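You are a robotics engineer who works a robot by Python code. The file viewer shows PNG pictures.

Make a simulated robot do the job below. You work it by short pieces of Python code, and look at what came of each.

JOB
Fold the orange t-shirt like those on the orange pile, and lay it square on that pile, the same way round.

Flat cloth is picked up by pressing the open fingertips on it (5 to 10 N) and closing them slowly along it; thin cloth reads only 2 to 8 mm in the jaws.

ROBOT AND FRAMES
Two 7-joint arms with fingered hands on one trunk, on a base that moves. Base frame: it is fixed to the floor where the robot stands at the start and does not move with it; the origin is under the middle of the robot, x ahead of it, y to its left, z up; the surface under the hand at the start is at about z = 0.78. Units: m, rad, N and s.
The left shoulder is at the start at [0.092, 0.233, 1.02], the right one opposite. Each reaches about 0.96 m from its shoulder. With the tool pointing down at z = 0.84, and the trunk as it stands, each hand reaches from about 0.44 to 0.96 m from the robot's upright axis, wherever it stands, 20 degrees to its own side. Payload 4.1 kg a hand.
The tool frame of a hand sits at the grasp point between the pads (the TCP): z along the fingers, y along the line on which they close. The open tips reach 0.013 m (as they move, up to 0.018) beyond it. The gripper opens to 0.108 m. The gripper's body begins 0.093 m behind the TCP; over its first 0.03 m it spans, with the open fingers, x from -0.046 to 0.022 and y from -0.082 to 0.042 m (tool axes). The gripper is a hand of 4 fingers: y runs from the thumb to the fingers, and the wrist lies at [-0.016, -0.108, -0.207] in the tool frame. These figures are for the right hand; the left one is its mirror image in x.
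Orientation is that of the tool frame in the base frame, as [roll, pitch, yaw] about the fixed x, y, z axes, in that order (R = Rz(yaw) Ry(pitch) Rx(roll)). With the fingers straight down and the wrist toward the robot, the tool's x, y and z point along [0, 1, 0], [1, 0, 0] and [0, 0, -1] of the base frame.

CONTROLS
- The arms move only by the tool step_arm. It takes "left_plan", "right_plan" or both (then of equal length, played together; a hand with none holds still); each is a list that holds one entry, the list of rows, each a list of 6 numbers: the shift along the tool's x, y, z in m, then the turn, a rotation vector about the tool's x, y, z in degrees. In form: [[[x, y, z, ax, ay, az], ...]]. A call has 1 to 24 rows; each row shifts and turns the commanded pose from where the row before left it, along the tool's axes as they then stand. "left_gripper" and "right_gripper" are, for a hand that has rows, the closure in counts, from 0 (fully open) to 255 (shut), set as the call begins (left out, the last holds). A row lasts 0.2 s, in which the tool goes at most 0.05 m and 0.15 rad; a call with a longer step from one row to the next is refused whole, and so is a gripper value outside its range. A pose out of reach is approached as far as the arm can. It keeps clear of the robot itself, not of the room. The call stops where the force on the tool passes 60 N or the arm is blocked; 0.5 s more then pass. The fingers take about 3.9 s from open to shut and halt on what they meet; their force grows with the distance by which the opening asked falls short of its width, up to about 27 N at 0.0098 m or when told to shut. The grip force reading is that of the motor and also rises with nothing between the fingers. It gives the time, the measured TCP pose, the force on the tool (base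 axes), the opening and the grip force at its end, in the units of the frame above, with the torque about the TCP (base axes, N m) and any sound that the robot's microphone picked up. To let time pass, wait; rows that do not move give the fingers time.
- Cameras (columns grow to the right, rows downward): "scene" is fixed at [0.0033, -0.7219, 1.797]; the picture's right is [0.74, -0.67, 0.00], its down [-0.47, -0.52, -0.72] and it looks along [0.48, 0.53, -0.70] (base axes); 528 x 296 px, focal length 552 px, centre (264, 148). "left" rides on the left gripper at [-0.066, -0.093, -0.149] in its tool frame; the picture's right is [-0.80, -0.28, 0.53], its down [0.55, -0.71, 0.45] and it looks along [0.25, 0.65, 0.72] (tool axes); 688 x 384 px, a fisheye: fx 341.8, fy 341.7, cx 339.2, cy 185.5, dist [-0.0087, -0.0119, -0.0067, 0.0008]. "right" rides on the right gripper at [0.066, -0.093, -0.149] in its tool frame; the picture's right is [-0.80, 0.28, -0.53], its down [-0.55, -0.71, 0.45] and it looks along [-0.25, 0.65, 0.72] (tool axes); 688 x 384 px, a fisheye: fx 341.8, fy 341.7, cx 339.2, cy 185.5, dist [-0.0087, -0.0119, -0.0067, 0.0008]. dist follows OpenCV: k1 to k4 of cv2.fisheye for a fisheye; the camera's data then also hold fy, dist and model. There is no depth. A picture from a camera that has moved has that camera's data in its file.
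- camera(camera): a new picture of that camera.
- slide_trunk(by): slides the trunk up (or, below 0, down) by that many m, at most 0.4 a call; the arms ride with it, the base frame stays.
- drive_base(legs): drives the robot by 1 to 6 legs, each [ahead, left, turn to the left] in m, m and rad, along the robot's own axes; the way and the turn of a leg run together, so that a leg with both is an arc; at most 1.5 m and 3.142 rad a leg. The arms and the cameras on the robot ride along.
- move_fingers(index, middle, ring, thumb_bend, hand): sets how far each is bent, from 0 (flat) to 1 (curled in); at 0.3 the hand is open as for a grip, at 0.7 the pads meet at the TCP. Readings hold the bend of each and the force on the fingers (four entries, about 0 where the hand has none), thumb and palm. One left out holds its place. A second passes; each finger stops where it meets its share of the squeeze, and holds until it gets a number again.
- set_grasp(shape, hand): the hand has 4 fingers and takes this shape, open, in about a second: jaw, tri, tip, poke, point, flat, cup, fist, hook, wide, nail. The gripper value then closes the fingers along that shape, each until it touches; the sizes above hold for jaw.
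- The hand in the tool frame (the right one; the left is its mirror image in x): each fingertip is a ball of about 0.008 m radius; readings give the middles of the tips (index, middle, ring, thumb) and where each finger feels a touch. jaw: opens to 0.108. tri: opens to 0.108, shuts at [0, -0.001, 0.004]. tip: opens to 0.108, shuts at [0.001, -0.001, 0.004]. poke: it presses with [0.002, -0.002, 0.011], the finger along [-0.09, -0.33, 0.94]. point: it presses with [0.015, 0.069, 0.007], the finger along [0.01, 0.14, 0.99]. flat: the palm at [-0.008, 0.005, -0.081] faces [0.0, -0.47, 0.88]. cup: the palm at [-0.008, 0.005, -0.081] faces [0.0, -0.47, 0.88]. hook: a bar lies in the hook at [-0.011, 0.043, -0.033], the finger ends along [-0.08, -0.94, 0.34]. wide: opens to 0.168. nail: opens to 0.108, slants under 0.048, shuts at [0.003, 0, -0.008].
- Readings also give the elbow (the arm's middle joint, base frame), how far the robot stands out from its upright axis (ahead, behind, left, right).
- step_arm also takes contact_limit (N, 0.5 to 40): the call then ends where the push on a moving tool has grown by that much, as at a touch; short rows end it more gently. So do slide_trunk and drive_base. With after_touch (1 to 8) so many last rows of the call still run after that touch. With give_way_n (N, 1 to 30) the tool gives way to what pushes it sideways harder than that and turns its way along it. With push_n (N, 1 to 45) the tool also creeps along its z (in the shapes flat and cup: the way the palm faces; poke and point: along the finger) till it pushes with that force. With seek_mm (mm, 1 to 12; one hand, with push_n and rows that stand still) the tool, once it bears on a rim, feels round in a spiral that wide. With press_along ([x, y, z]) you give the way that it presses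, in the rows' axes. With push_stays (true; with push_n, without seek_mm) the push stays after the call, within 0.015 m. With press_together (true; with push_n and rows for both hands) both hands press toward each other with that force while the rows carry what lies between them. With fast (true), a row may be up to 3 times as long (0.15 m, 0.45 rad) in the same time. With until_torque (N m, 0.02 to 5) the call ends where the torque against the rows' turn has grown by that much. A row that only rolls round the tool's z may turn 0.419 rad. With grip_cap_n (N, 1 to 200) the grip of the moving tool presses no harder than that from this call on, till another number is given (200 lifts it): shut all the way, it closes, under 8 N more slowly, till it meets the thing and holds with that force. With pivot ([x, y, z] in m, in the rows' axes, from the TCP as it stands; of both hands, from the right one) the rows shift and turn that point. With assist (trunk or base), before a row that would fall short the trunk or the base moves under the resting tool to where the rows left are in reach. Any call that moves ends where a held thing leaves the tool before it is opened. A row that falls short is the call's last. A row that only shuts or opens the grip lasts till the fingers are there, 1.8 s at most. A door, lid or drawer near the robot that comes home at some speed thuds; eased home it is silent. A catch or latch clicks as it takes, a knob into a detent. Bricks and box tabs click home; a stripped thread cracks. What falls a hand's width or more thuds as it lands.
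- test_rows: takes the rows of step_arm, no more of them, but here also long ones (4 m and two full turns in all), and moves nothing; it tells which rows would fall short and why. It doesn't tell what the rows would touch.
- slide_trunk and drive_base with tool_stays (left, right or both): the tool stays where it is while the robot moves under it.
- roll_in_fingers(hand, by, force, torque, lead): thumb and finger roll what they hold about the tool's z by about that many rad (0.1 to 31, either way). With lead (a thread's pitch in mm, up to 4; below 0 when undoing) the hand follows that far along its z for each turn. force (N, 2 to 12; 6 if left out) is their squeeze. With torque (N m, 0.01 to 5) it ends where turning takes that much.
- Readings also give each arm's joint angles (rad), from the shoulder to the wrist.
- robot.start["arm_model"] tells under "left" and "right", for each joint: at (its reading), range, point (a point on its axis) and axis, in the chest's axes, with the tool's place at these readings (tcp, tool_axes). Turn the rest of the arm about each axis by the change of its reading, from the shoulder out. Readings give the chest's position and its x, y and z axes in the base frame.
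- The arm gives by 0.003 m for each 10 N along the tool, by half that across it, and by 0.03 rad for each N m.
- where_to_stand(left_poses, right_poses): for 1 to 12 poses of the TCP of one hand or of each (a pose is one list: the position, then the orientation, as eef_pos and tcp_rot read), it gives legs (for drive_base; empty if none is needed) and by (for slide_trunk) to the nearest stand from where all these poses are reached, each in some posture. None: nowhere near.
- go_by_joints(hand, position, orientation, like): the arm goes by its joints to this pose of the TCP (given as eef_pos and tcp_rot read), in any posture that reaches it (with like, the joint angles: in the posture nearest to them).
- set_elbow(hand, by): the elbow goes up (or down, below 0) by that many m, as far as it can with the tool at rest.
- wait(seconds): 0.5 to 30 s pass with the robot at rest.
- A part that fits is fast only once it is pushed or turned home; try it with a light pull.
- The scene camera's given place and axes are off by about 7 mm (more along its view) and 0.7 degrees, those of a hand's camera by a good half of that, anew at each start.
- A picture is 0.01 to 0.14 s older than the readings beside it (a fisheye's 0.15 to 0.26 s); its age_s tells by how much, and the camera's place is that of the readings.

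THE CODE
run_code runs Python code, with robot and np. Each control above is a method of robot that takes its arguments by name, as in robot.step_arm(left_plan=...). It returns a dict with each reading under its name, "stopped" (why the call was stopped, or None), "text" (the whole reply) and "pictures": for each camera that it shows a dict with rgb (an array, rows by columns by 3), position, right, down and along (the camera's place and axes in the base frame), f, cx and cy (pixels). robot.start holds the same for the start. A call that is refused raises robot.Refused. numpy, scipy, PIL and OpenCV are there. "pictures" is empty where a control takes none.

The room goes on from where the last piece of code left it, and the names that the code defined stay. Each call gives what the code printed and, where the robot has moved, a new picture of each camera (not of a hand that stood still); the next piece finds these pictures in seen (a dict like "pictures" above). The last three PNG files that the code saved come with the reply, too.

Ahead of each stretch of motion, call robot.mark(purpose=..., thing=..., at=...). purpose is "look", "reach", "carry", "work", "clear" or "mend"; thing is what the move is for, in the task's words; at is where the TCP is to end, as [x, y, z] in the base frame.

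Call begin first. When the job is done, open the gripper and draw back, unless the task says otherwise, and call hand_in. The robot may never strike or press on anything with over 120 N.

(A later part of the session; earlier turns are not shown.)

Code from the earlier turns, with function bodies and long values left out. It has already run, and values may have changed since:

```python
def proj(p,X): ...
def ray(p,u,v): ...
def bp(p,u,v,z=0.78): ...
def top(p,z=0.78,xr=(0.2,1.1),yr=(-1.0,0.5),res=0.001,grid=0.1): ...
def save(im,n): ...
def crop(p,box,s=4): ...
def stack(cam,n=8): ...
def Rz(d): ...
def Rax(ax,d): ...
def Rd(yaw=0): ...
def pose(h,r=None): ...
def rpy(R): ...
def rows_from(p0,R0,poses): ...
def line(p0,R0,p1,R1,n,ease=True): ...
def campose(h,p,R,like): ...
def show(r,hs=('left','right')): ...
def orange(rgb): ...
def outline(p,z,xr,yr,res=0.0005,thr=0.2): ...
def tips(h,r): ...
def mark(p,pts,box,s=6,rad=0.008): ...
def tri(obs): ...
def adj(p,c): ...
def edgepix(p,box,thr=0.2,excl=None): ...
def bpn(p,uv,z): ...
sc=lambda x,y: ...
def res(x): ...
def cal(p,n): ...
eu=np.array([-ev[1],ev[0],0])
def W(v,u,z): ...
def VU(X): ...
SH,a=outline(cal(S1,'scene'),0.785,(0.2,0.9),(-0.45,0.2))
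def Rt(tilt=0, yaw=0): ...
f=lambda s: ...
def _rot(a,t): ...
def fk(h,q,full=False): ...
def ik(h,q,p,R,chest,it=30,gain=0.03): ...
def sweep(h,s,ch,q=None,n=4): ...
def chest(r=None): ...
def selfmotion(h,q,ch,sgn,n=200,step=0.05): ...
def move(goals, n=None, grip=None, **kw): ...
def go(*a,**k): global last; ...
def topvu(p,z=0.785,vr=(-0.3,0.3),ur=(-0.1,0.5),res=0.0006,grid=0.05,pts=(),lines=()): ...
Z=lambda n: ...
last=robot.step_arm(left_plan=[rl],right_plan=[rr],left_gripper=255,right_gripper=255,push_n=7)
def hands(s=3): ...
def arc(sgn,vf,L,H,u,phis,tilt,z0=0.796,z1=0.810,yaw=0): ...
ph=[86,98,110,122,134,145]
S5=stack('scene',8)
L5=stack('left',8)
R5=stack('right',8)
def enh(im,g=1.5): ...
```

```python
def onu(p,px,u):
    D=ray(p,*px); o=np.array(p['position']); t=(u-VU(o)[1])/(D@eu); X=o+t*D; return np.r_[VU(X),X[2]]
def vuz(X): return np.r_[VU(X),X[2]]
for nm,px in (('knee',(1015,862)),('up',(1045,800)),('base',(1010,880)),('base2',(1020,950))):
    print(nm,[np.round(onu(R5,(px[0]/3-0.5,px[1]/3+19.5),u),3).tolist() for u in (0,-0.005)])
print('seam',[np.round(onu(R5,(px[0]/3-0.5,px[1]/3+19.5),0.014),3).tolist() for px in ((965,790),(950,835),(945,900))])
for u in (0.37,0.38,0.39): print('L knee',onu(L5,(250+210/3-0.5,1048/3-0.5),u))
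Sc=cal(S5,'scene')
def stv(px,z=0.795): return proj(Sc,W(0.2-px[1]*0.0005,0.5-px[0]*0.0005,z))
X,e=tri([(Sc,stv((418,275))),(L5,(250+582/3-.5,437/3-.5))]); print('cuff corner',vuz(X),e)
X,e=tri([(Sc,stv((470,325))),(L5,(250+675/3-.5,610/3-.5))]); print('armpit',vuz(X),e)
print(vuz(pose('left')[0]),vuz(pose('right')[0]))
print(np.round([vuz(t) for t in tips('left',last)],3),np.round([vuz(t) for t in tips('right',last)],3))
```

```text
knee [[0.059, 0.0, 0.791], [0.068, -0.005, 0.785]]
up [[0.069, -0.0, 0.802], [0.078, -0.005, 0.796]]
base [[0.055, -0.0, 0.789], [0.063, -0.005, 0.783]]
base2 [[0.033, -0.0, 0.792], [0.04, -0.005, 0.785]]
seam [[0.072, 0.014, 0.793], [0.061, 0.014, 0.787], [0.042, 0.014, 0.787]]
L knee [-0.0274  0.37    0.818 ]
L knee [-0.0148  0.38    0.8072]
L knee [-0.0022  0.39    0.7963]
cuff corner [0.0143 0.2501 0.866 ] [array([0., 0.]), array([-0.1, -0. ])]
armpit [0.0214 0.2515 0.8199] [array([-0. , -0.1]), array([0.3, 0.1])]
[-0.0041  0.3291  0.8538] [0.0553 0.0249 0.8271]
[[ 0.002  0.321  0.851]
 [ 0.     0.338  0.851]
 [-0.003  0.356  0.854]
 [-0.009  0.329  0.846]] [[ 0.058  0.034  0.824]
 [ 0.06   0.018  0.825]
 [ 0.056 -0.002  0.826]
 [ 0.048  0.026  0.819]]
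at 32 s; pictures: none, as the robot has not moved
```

```python
def links(h,q,ch):
    X,R,pts,axs=fk(h,q,True); w=lambda p:ch[0]+ch[1]@p
    d=pts[5]-pts[4]; fe=pts[4]+axs[4]*(d@axs[4])
    return dict(j6=w(pts[5]),fore=w(fe),j5=w(pts[4]),elb=w(pts[3]),ax6=ch[1]@axs[5])
ch=chest()
for h,v,u,z in (('left',-.045,.329,.825),('right',.032,.025,.815)):
    q=np.array(last[h+'_joint angles']); print(h,'now',{k:np.round(a,3).tolist() for k,a in links(h,q,ch).items()})
    for t in (35,42,50,55):
        q,e,m,el=ik(h,q,W(v,u,z),Rt(t),ch,gain=0.0); print(h,t,round(m,2),{k:np.round(a,3).tolist() for k,a in links(h,q,ch).items()})
```

```text
left now {'j6': [0.32, -0.04, 0.976], 'fore': [0.295, -0.033, 0.916], 'j5': [0.22, 0.172, 0.968], 'elb': [0.168, 0.256, 1.016], 'ax6': [-0.379, 0.094, -0.921]}
left 35 0.64 {'j6': [0.274, -0.048, 0.933], 'fore': [0.252, -0.036, 0.872], 'j5': [0.184, 0.167, 0.938], 'elb': [0.138, 0.25, 0.994], 'ax6': [-0.332, 0.186, -0.925]}
left 42 0.68 {'j6': [0.262, -0.05, 0.906], 'fore': [0.248, -0.031, 0.846], 'j5': [0.177, 0.167, 0.925], 'elb': [0.131, 0.245, 0.987], 'ax6': [-0.227, 0.289, -0.93]}
left 50 0.66 {'j6': [0.253, -0.051, 0.875], 'fore': [0.246, -0.025, 0.816], 'j5': [0.173, 0.165, 0.91], 'elb': [0.127, 0.238, 0.979], 'ax6': [-0.11, 0.407, -0.907]}
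left 55 0.63 {'j6': [0.25, -0.052, 0.855], 'fore': [0.247, -0.021, 0.798], 'j5': [0.172, 0.164, 0.902], 'elb': [0.127, 0.232, 0.975], 'ax6': [-0.041, 0.478, -0.877]}
right now {'j6': [0.43, -0.365, 0.951], 'fore': [0.407, -0.376, 0.891], 'j5': [0.302, -0.561, 0.965], 'elb': [0.235, -0.63, 1.019], 'ax6': [0.349, 0.168, 0.922]}
right 35 1.0 {'j6': [0.4, -0.37, 0.922], 'fore': [0.383, -0.386, 0.862], 'j5': [0.275, -0.566, 0.941], 'elb': [0.209, -0.632, 1.0], 'ax6': [0.268, 0.251, 0.93]}
right 42 0.98 {'j6': [0.389, -0.371, 0.896], 'fore': [0.381, -0.396, 0.837], 'j5': [0.263, -0.566, 0.924], 'elb': [0.195, -0.627, 0.986], 'ax6': [0.122, 0.385, 0.915]}
right 50 0.85 {'j6': [0.38, -0.373, 0.865], 'fore': [0.382, -0.409, 0.811], 'j5': [0.257, -0.566, 0.91], 'elb': [0.188, -0.619, 0.977], 'ax6': [-0.039, 0.553, 0.832]}
right 55 0.72 {'j6': [0.376, -0.373, 0.845], 'fore': [0.384, -0.415, 0.796], 'j5': [0.257, -0.566, 0.904], 'elb': [0.188, -0.614, 0.975], 'ax6': [-0.124, 0.645, 0.754]}
at 32 s; pictures: none, as the robot has not moved
```

```python
go({'left':(W(-.040,.329,.828),Rt(38)),'right':(W(.036,.025,.816),Rt(37))},4)
def look(vr=(-0.2,0.2),ur=(-0.08,0.5),z=0.79,lines=None):
    global S5,L5,R5
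    S5=stack('scene',8); L5=stack('left',5); R5=stack('right',5)
    save(enh(topvu(cal(S5,'scene'),z=z,vr=vr,ur=ur,res=0.0005,lines=lines or [[(0.088,-0.05),(0.088,0.48)],[(-0.088,-0.05),(-0.088,0.48)]])),'s.png')
    save(enh(crop(R5,(0,20,450,384),3)),'a.png'); save(enh(crop(L5,(230,0,688,384),3)),'b.png')
look()
```

```text
t 33.8 stopped None
left [0.4853, -0.033, 0.828] [141.8   0.   98.8] F [0.1, 0.7, 0.4] open 0.0 gf 26.7 ff [0.0, 0.0, 0.0, 0.0, 0.1, 0.0] q [0.368, 0.744, -1.281, 1.855, -0.803, -1.33, 1.843] elb [0.136, 0.2479, 0.993]
right [0.6063, -0.3215, 0.8161] [142.8   0.2  98.5] F [2.2, -0.5, -0.1] open 0.0 gf 26.7 ff [0.0, 0.0, 0.1, 0.1, 0.0, 0.0] q [0.541, 0.597, -1.192, 1.496, -0.757, -0.827, 1.812] elb [0.205, -0.631, 0.995]
at 34 s; pictures: scene, right, left, s.png, a.png, b.png
```

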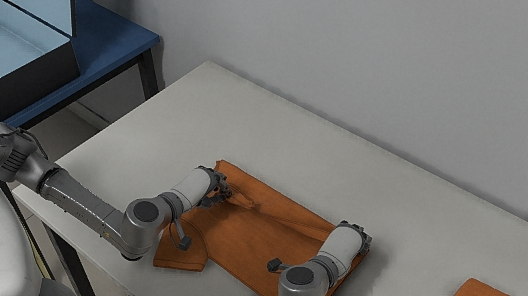

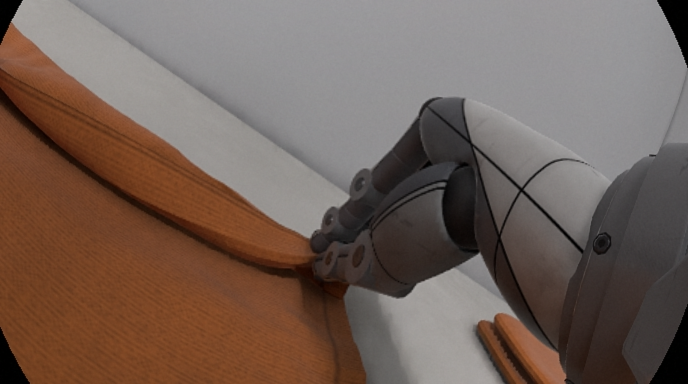

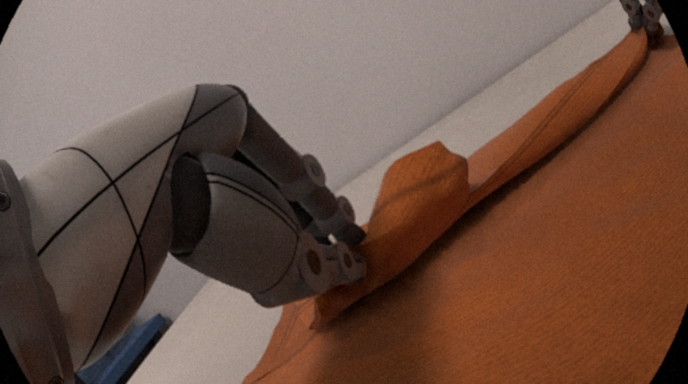

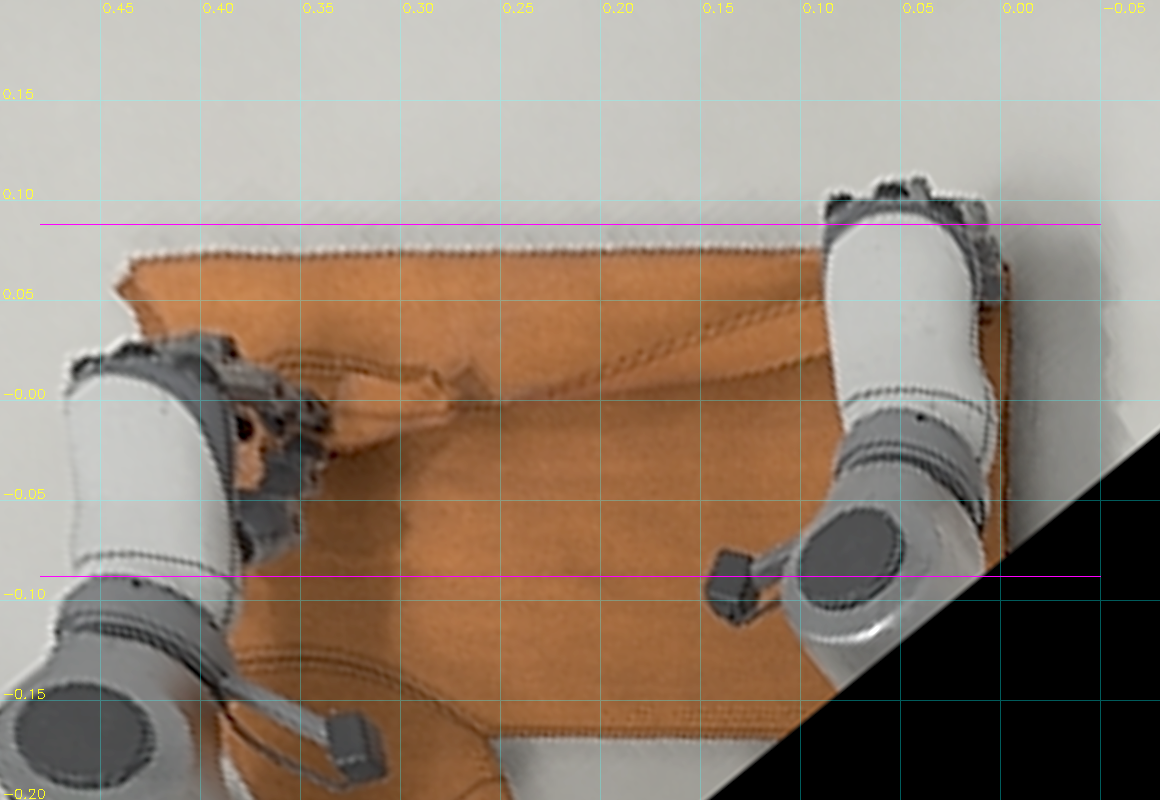

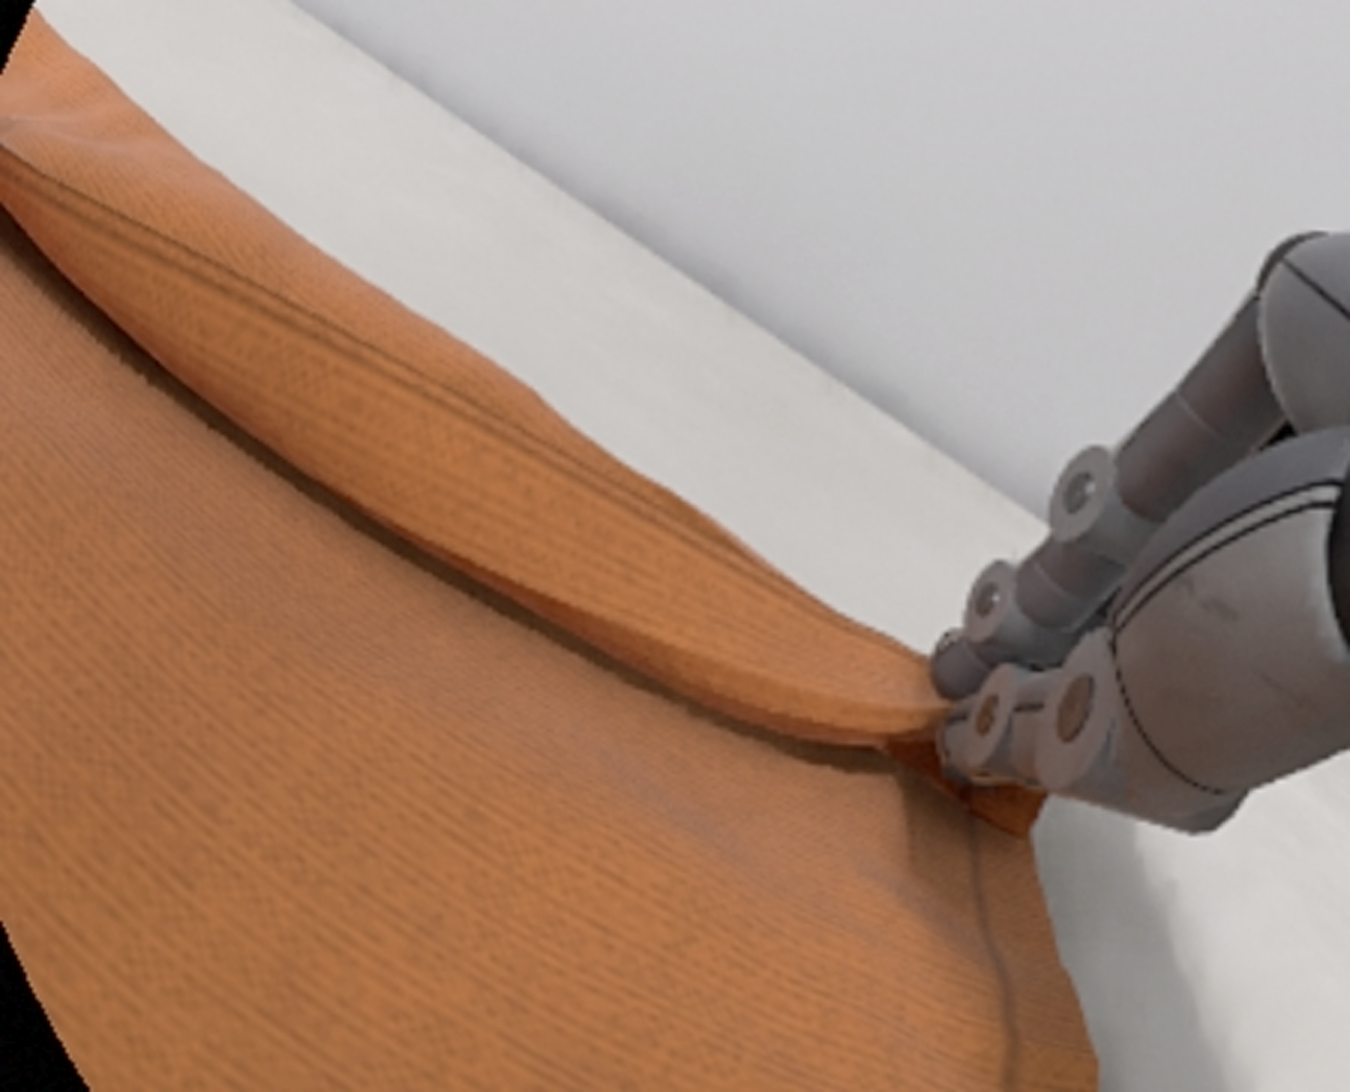

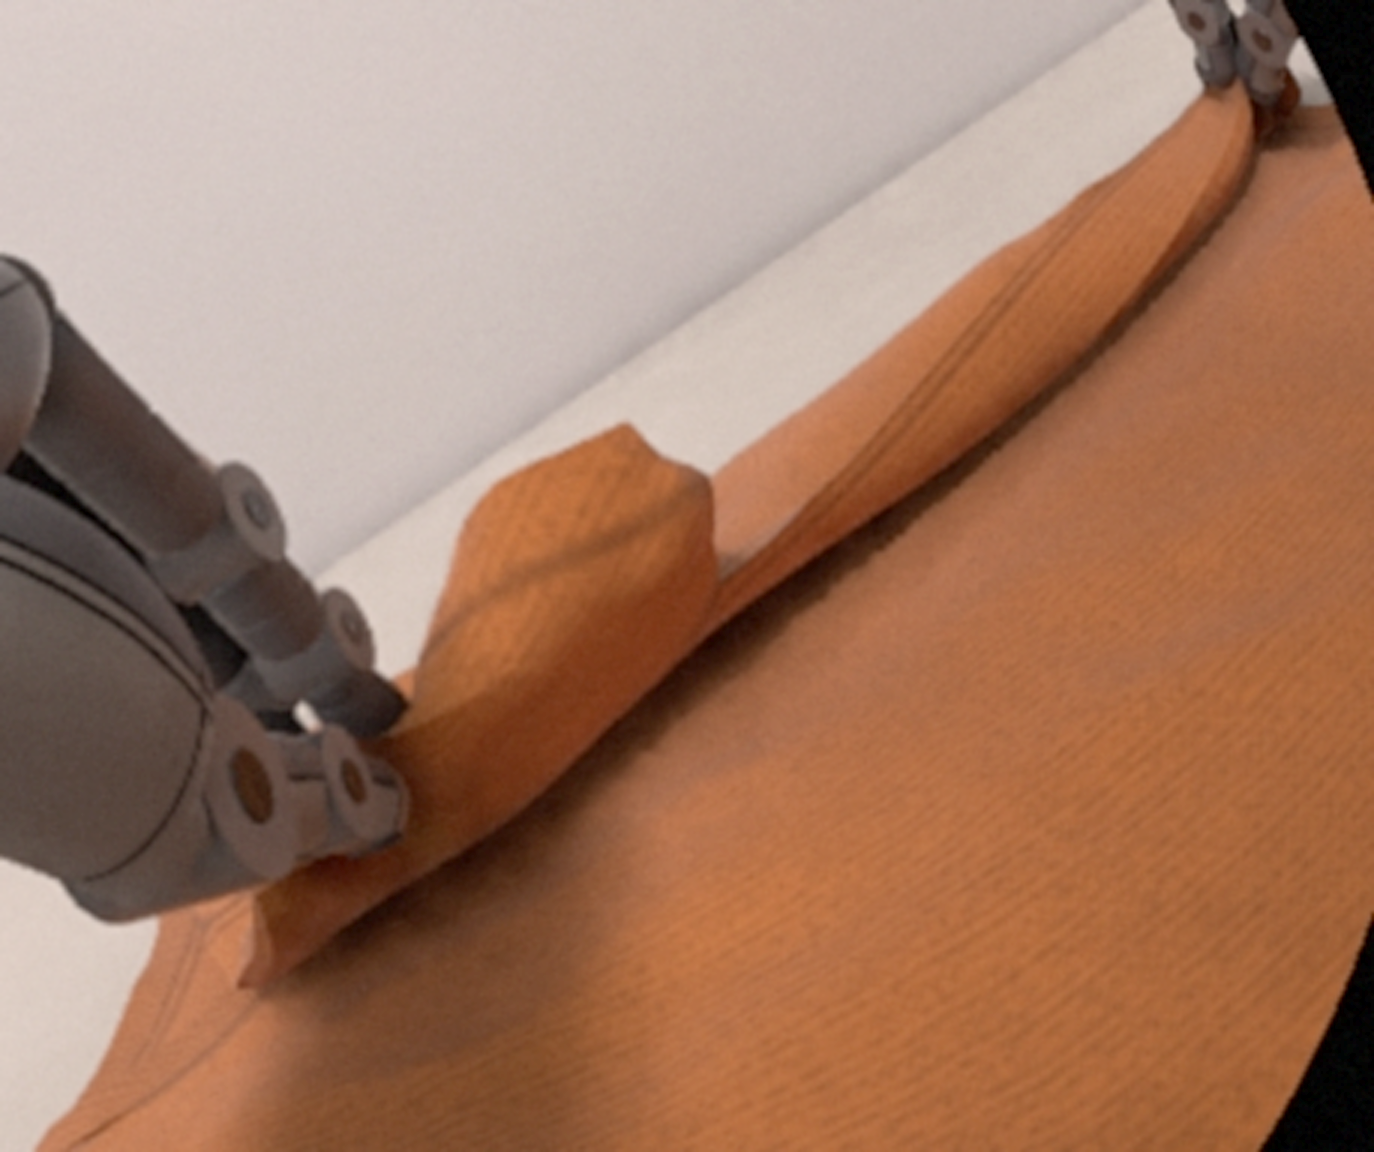

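```python
go({'left':(W(-.014,.329,.832),Rt(39)),'right':(W(.057,.025,.816),Rt(38))},3)
look()
```

```text
t 35.8 stopped None
left [0.5128, -0.0288, 0.8321] [141.2   0.1  98.3] F [-0.4, -0.3, -0.7] open 0.0 gf 26.9 ff [0.1, 0.0, 0.0, 0.1, 0.0, 0.0] q [0.4, 0.742, -1.253, 1.808, -0.782, -1.274, 1.85] elb [0.148, 0.247, 0.998]
right [0.6277, -0.3183, 0.8154] [142.   -0.1  98.4] F [0.1, -0.7, -0.8] open 0.0 gf 26.8 ff [0.1, 0.1, 0.0, 0.0, 0.1, 0.0] q [0.564, 0.565, -1.171, 1.417, -0.784, -0.78, 1.845] elb [0.214, -0.619, 0.994]
at 36 s; pictures: scene, right, left, s.png, a.png, b.png
```

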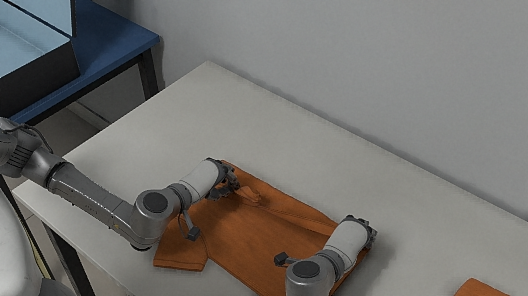

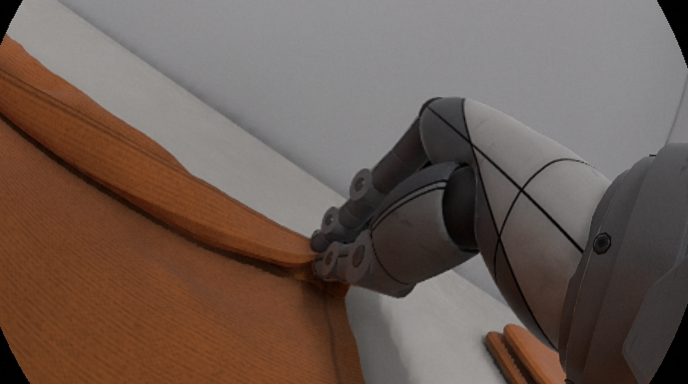

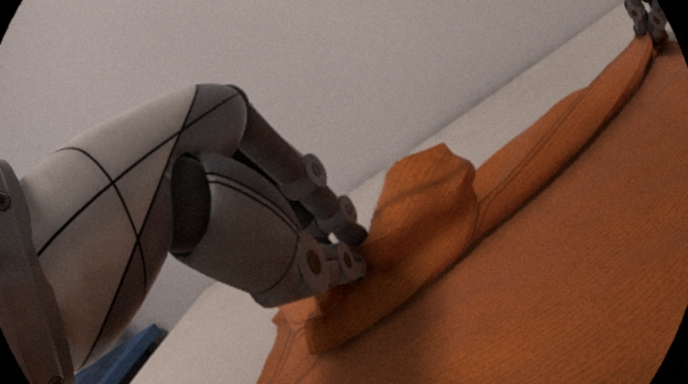

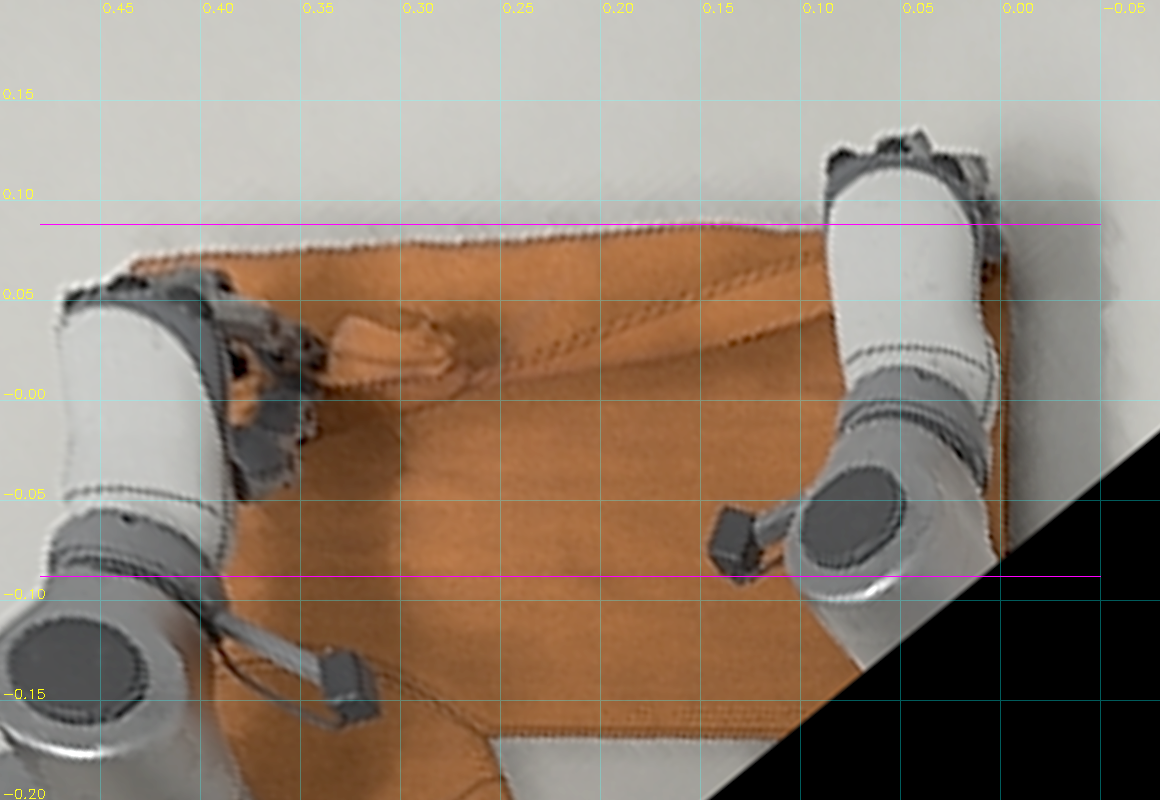

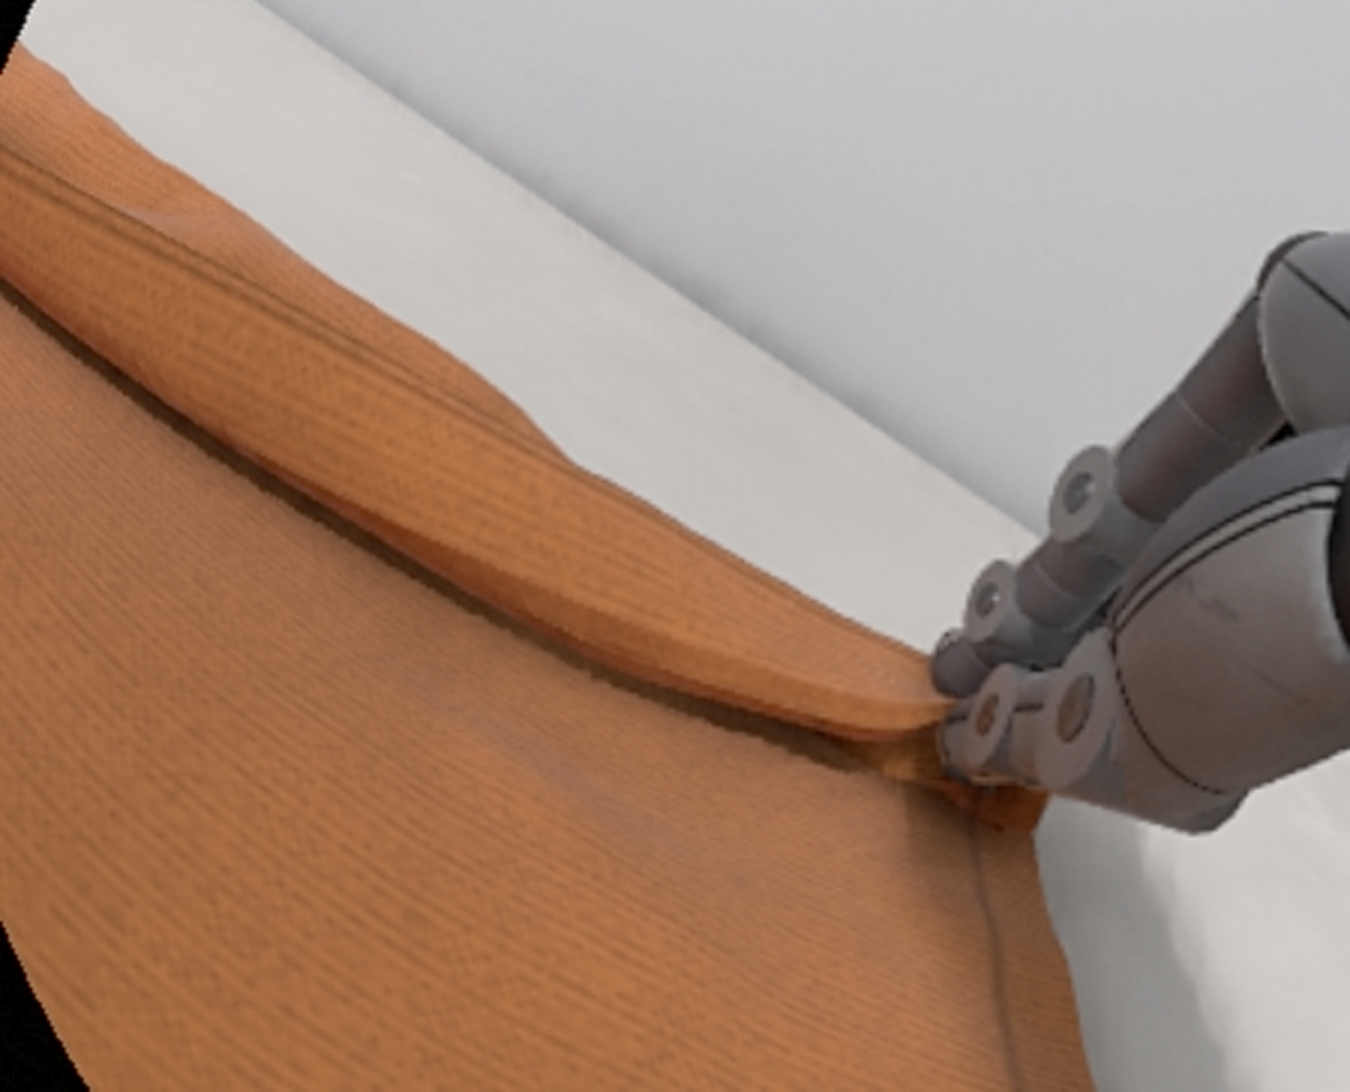

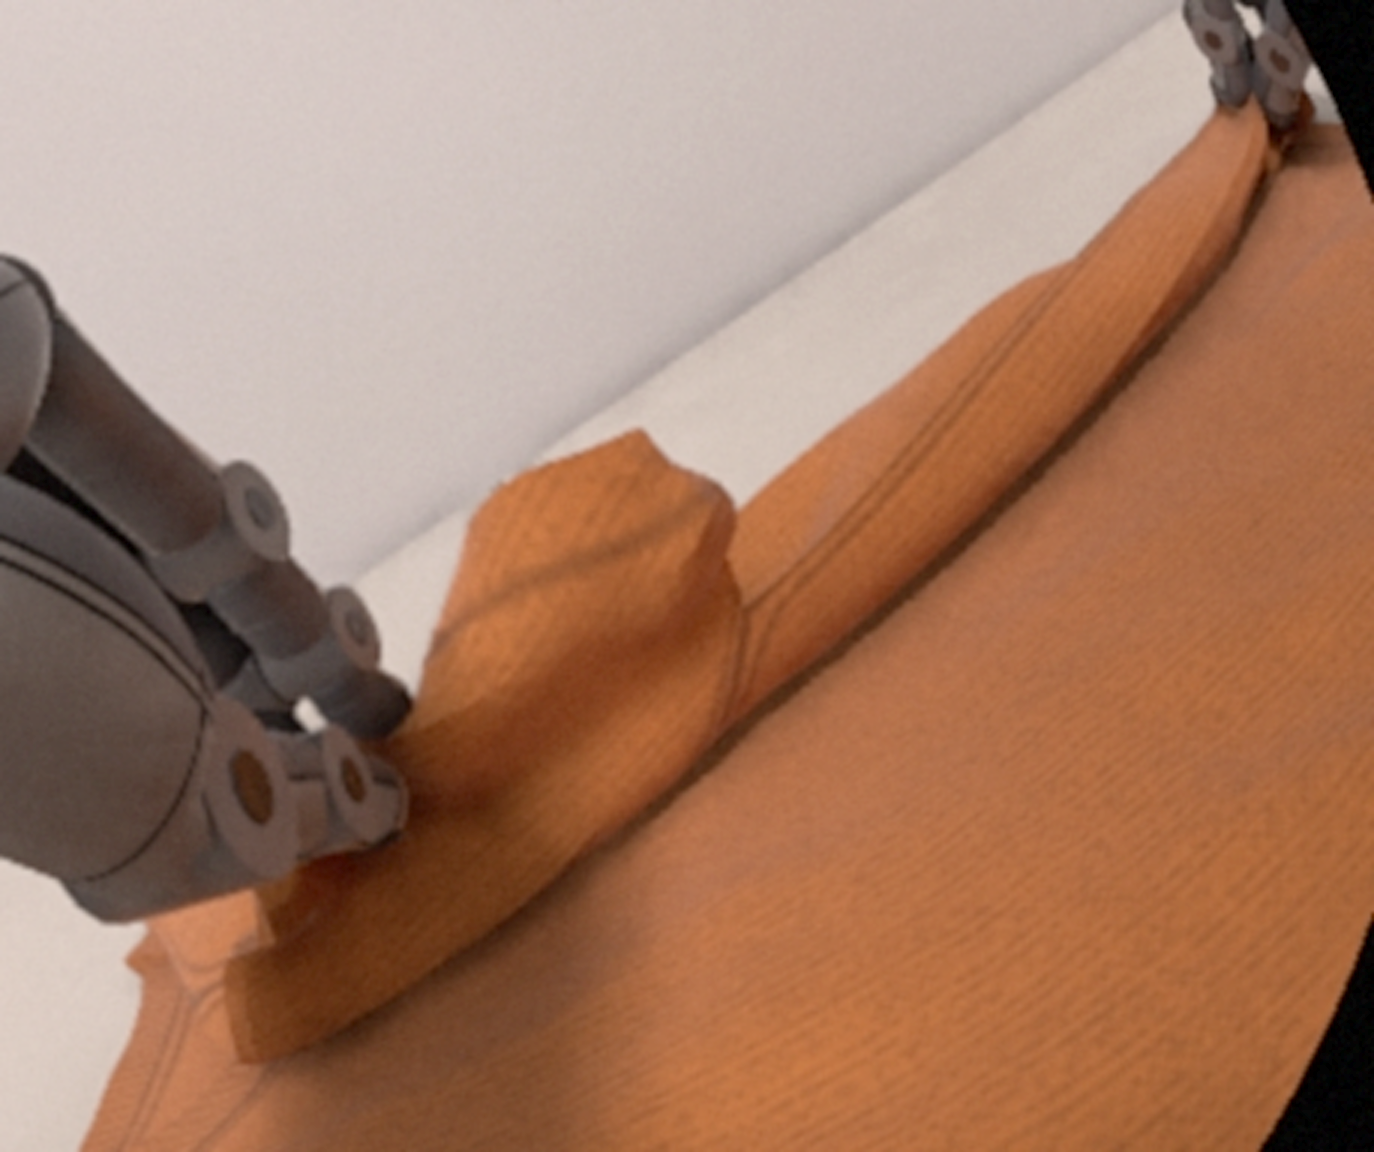

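```python
robot.mark(purpose='clear',thing='orange t-shirt: let go of the far side',at=W(-.06,.329,.828).tolist())
PL=[(W(v,.329,z),Rt(39)) for v,z in ((-.026,.832),(-.034,.831),(-.040,.830),(-.046,.829),(-.052,.828))]
PR=[(W(v,.025,z),Rt(38)) for v,z in ((.051,.817),(.046,.817),(.042,.817),(.037,.817),(.032,.817))]
go({'left':PL,'right':PR},grip={'left':205,'right':205})
look()
```

```text
t 37.2 stopped None
left [0.4741, -0.0348, 0.8282] [141.2   0.1  98.8] F [2.0, 1.3, 1.7] open 0.0226 gf 0.0 ff [0.0, 0.1, 0.0, 0.1, 0.1, 0.1] q [0.346, 0.74, -1.285, 1.868, -0.836, -1.344, 1.843] elb [0.128, 0.249, 0.989]
right [0.603, -0.3231, 0.8173] [141.9  -0.2  98.5] F [1.9, -0.4, -1.3] open 0.0228 gf 0.0 ff [0.0, 0.0, 0.0, 0.0, 0.0, 0.1] q [0.532, 0.602, -1.19, 1.499, -0.789, -0.827, 1.836] elb [0.202, -0.633, 0.994]
at 37 s; pictures: scene, right, left, s.png, a.png, b.png
```

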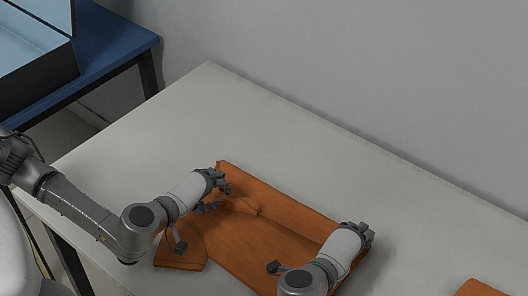

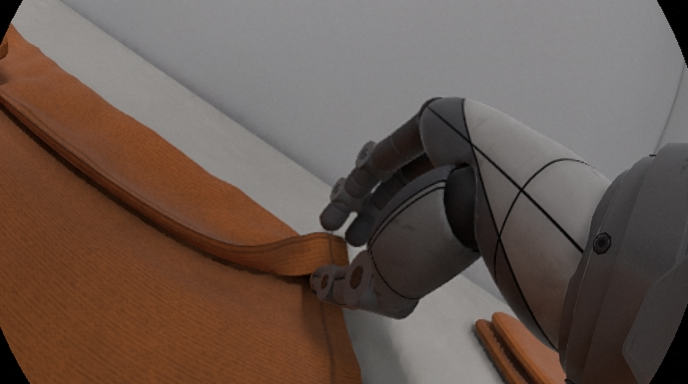

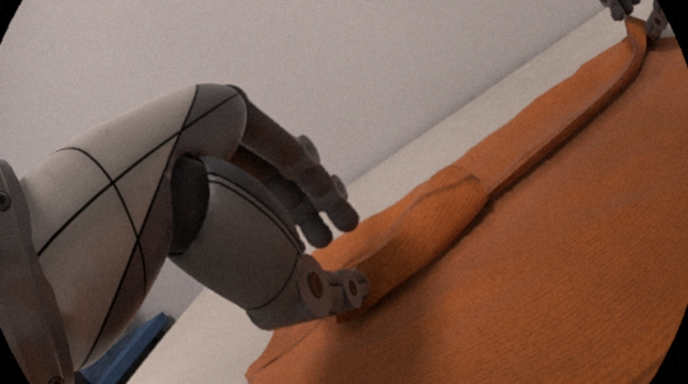

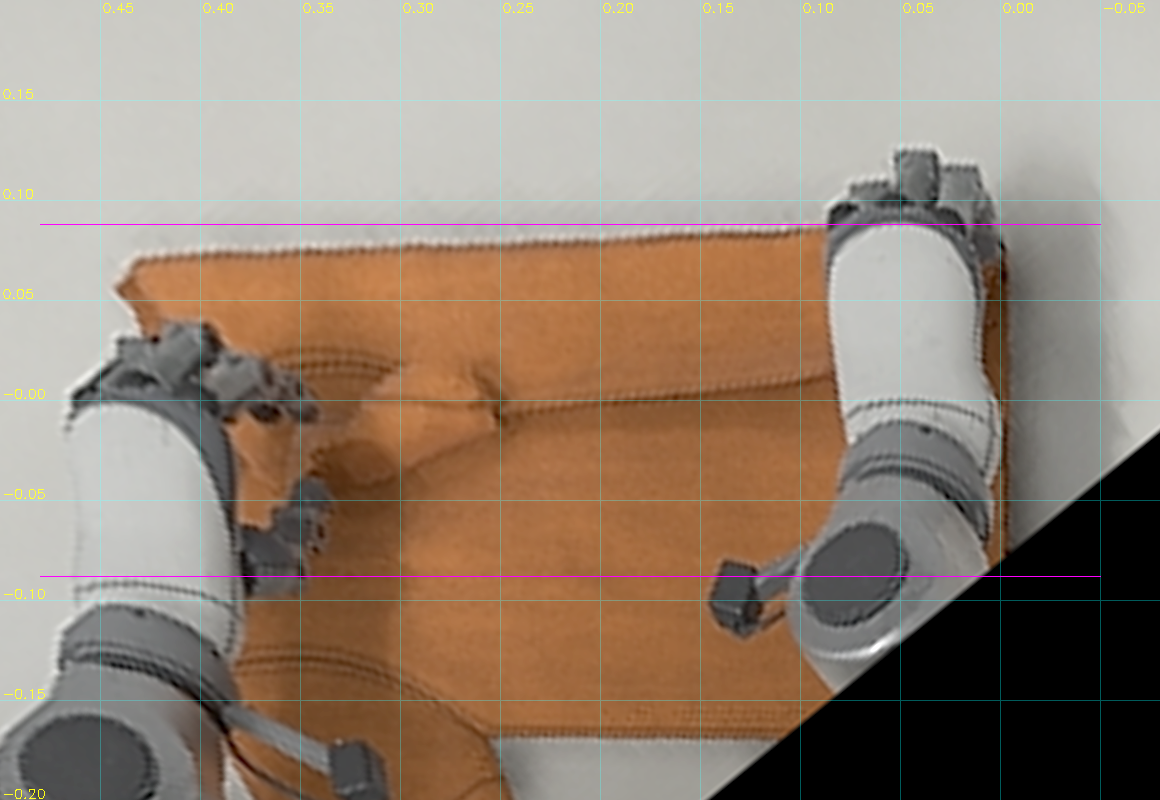

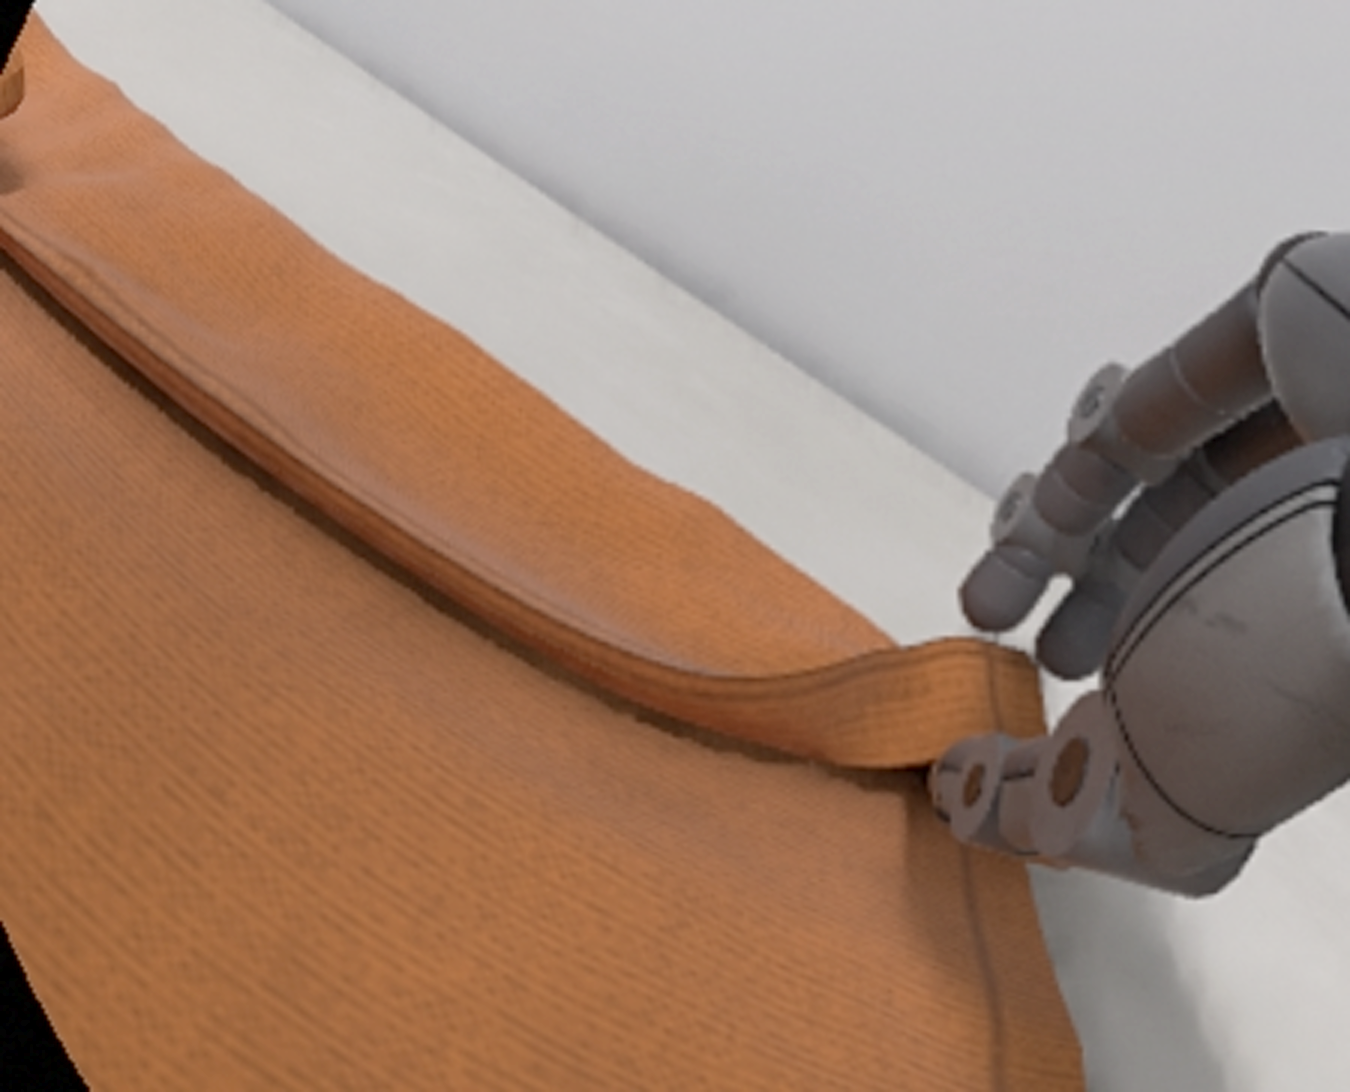

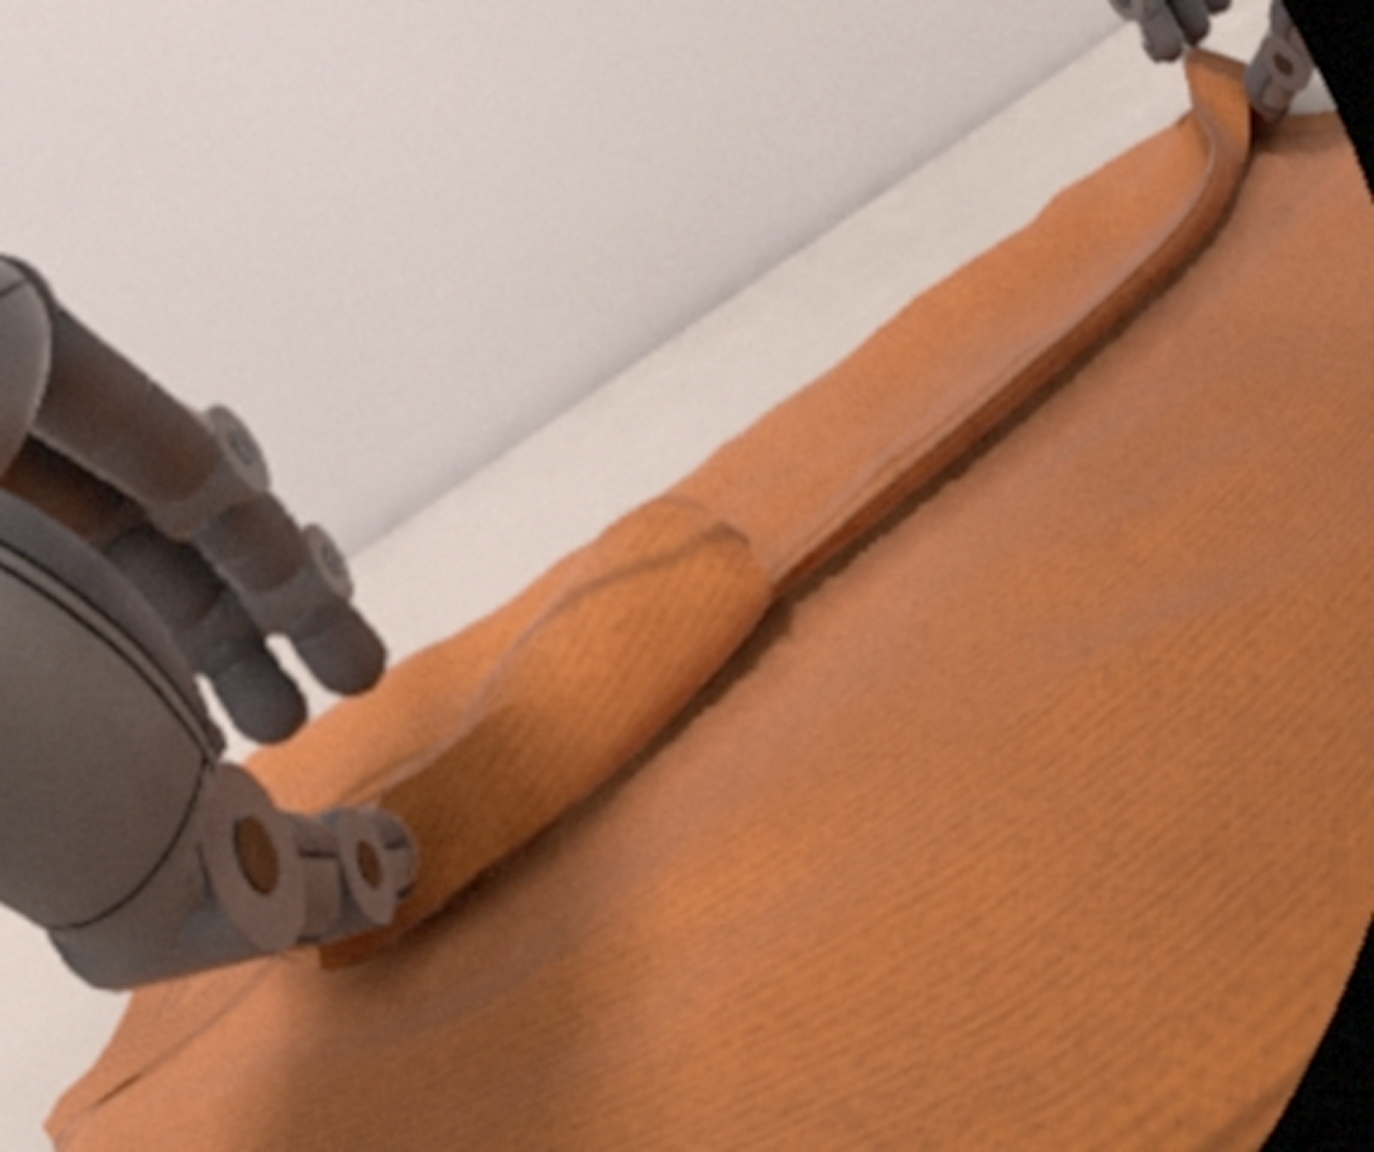

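```python
robot.mark(purpose='clear',thing='orange t-shirt: let go of the far side',at=W(-.10,.329,.826).tolist())
go({'left':(W(-.10,.329,.824),Rt(28)),'right':(W(-.022,.025,.818),Rt(28))},5)
look()
```

```text
t 38.8 stopped None
left [0.4272, -0.0414, 0.8236] [151.9  -0.2  98.8] F [0.0, -0.4, -1.6] open 0.0226 gf 0.1 ff [0.0, 0.0, 0.1, 0.0, 0.1, 0.0] q [0.309, 0.761, -1.29, 2.037, -0.665, -1.415, 1.714] elb [0.114, 0.256, 0.99]
right [0.5495, -0.3309, 0.8176] [152.    0.2  98.8] F [2.1, -0.5, -0.4] open 0.0228 gf 0.1 ff [0.0, 0.0, 0.0, 0.0, 0.0, 0.0] q [0.524, 0.689, -1.244, 1.745, -0.504, -0.962, 1.625] elb [0.193, -0.662, 1.008]
at 39 s; pictures: scene, right, left, s.png, a.png, b.png
```

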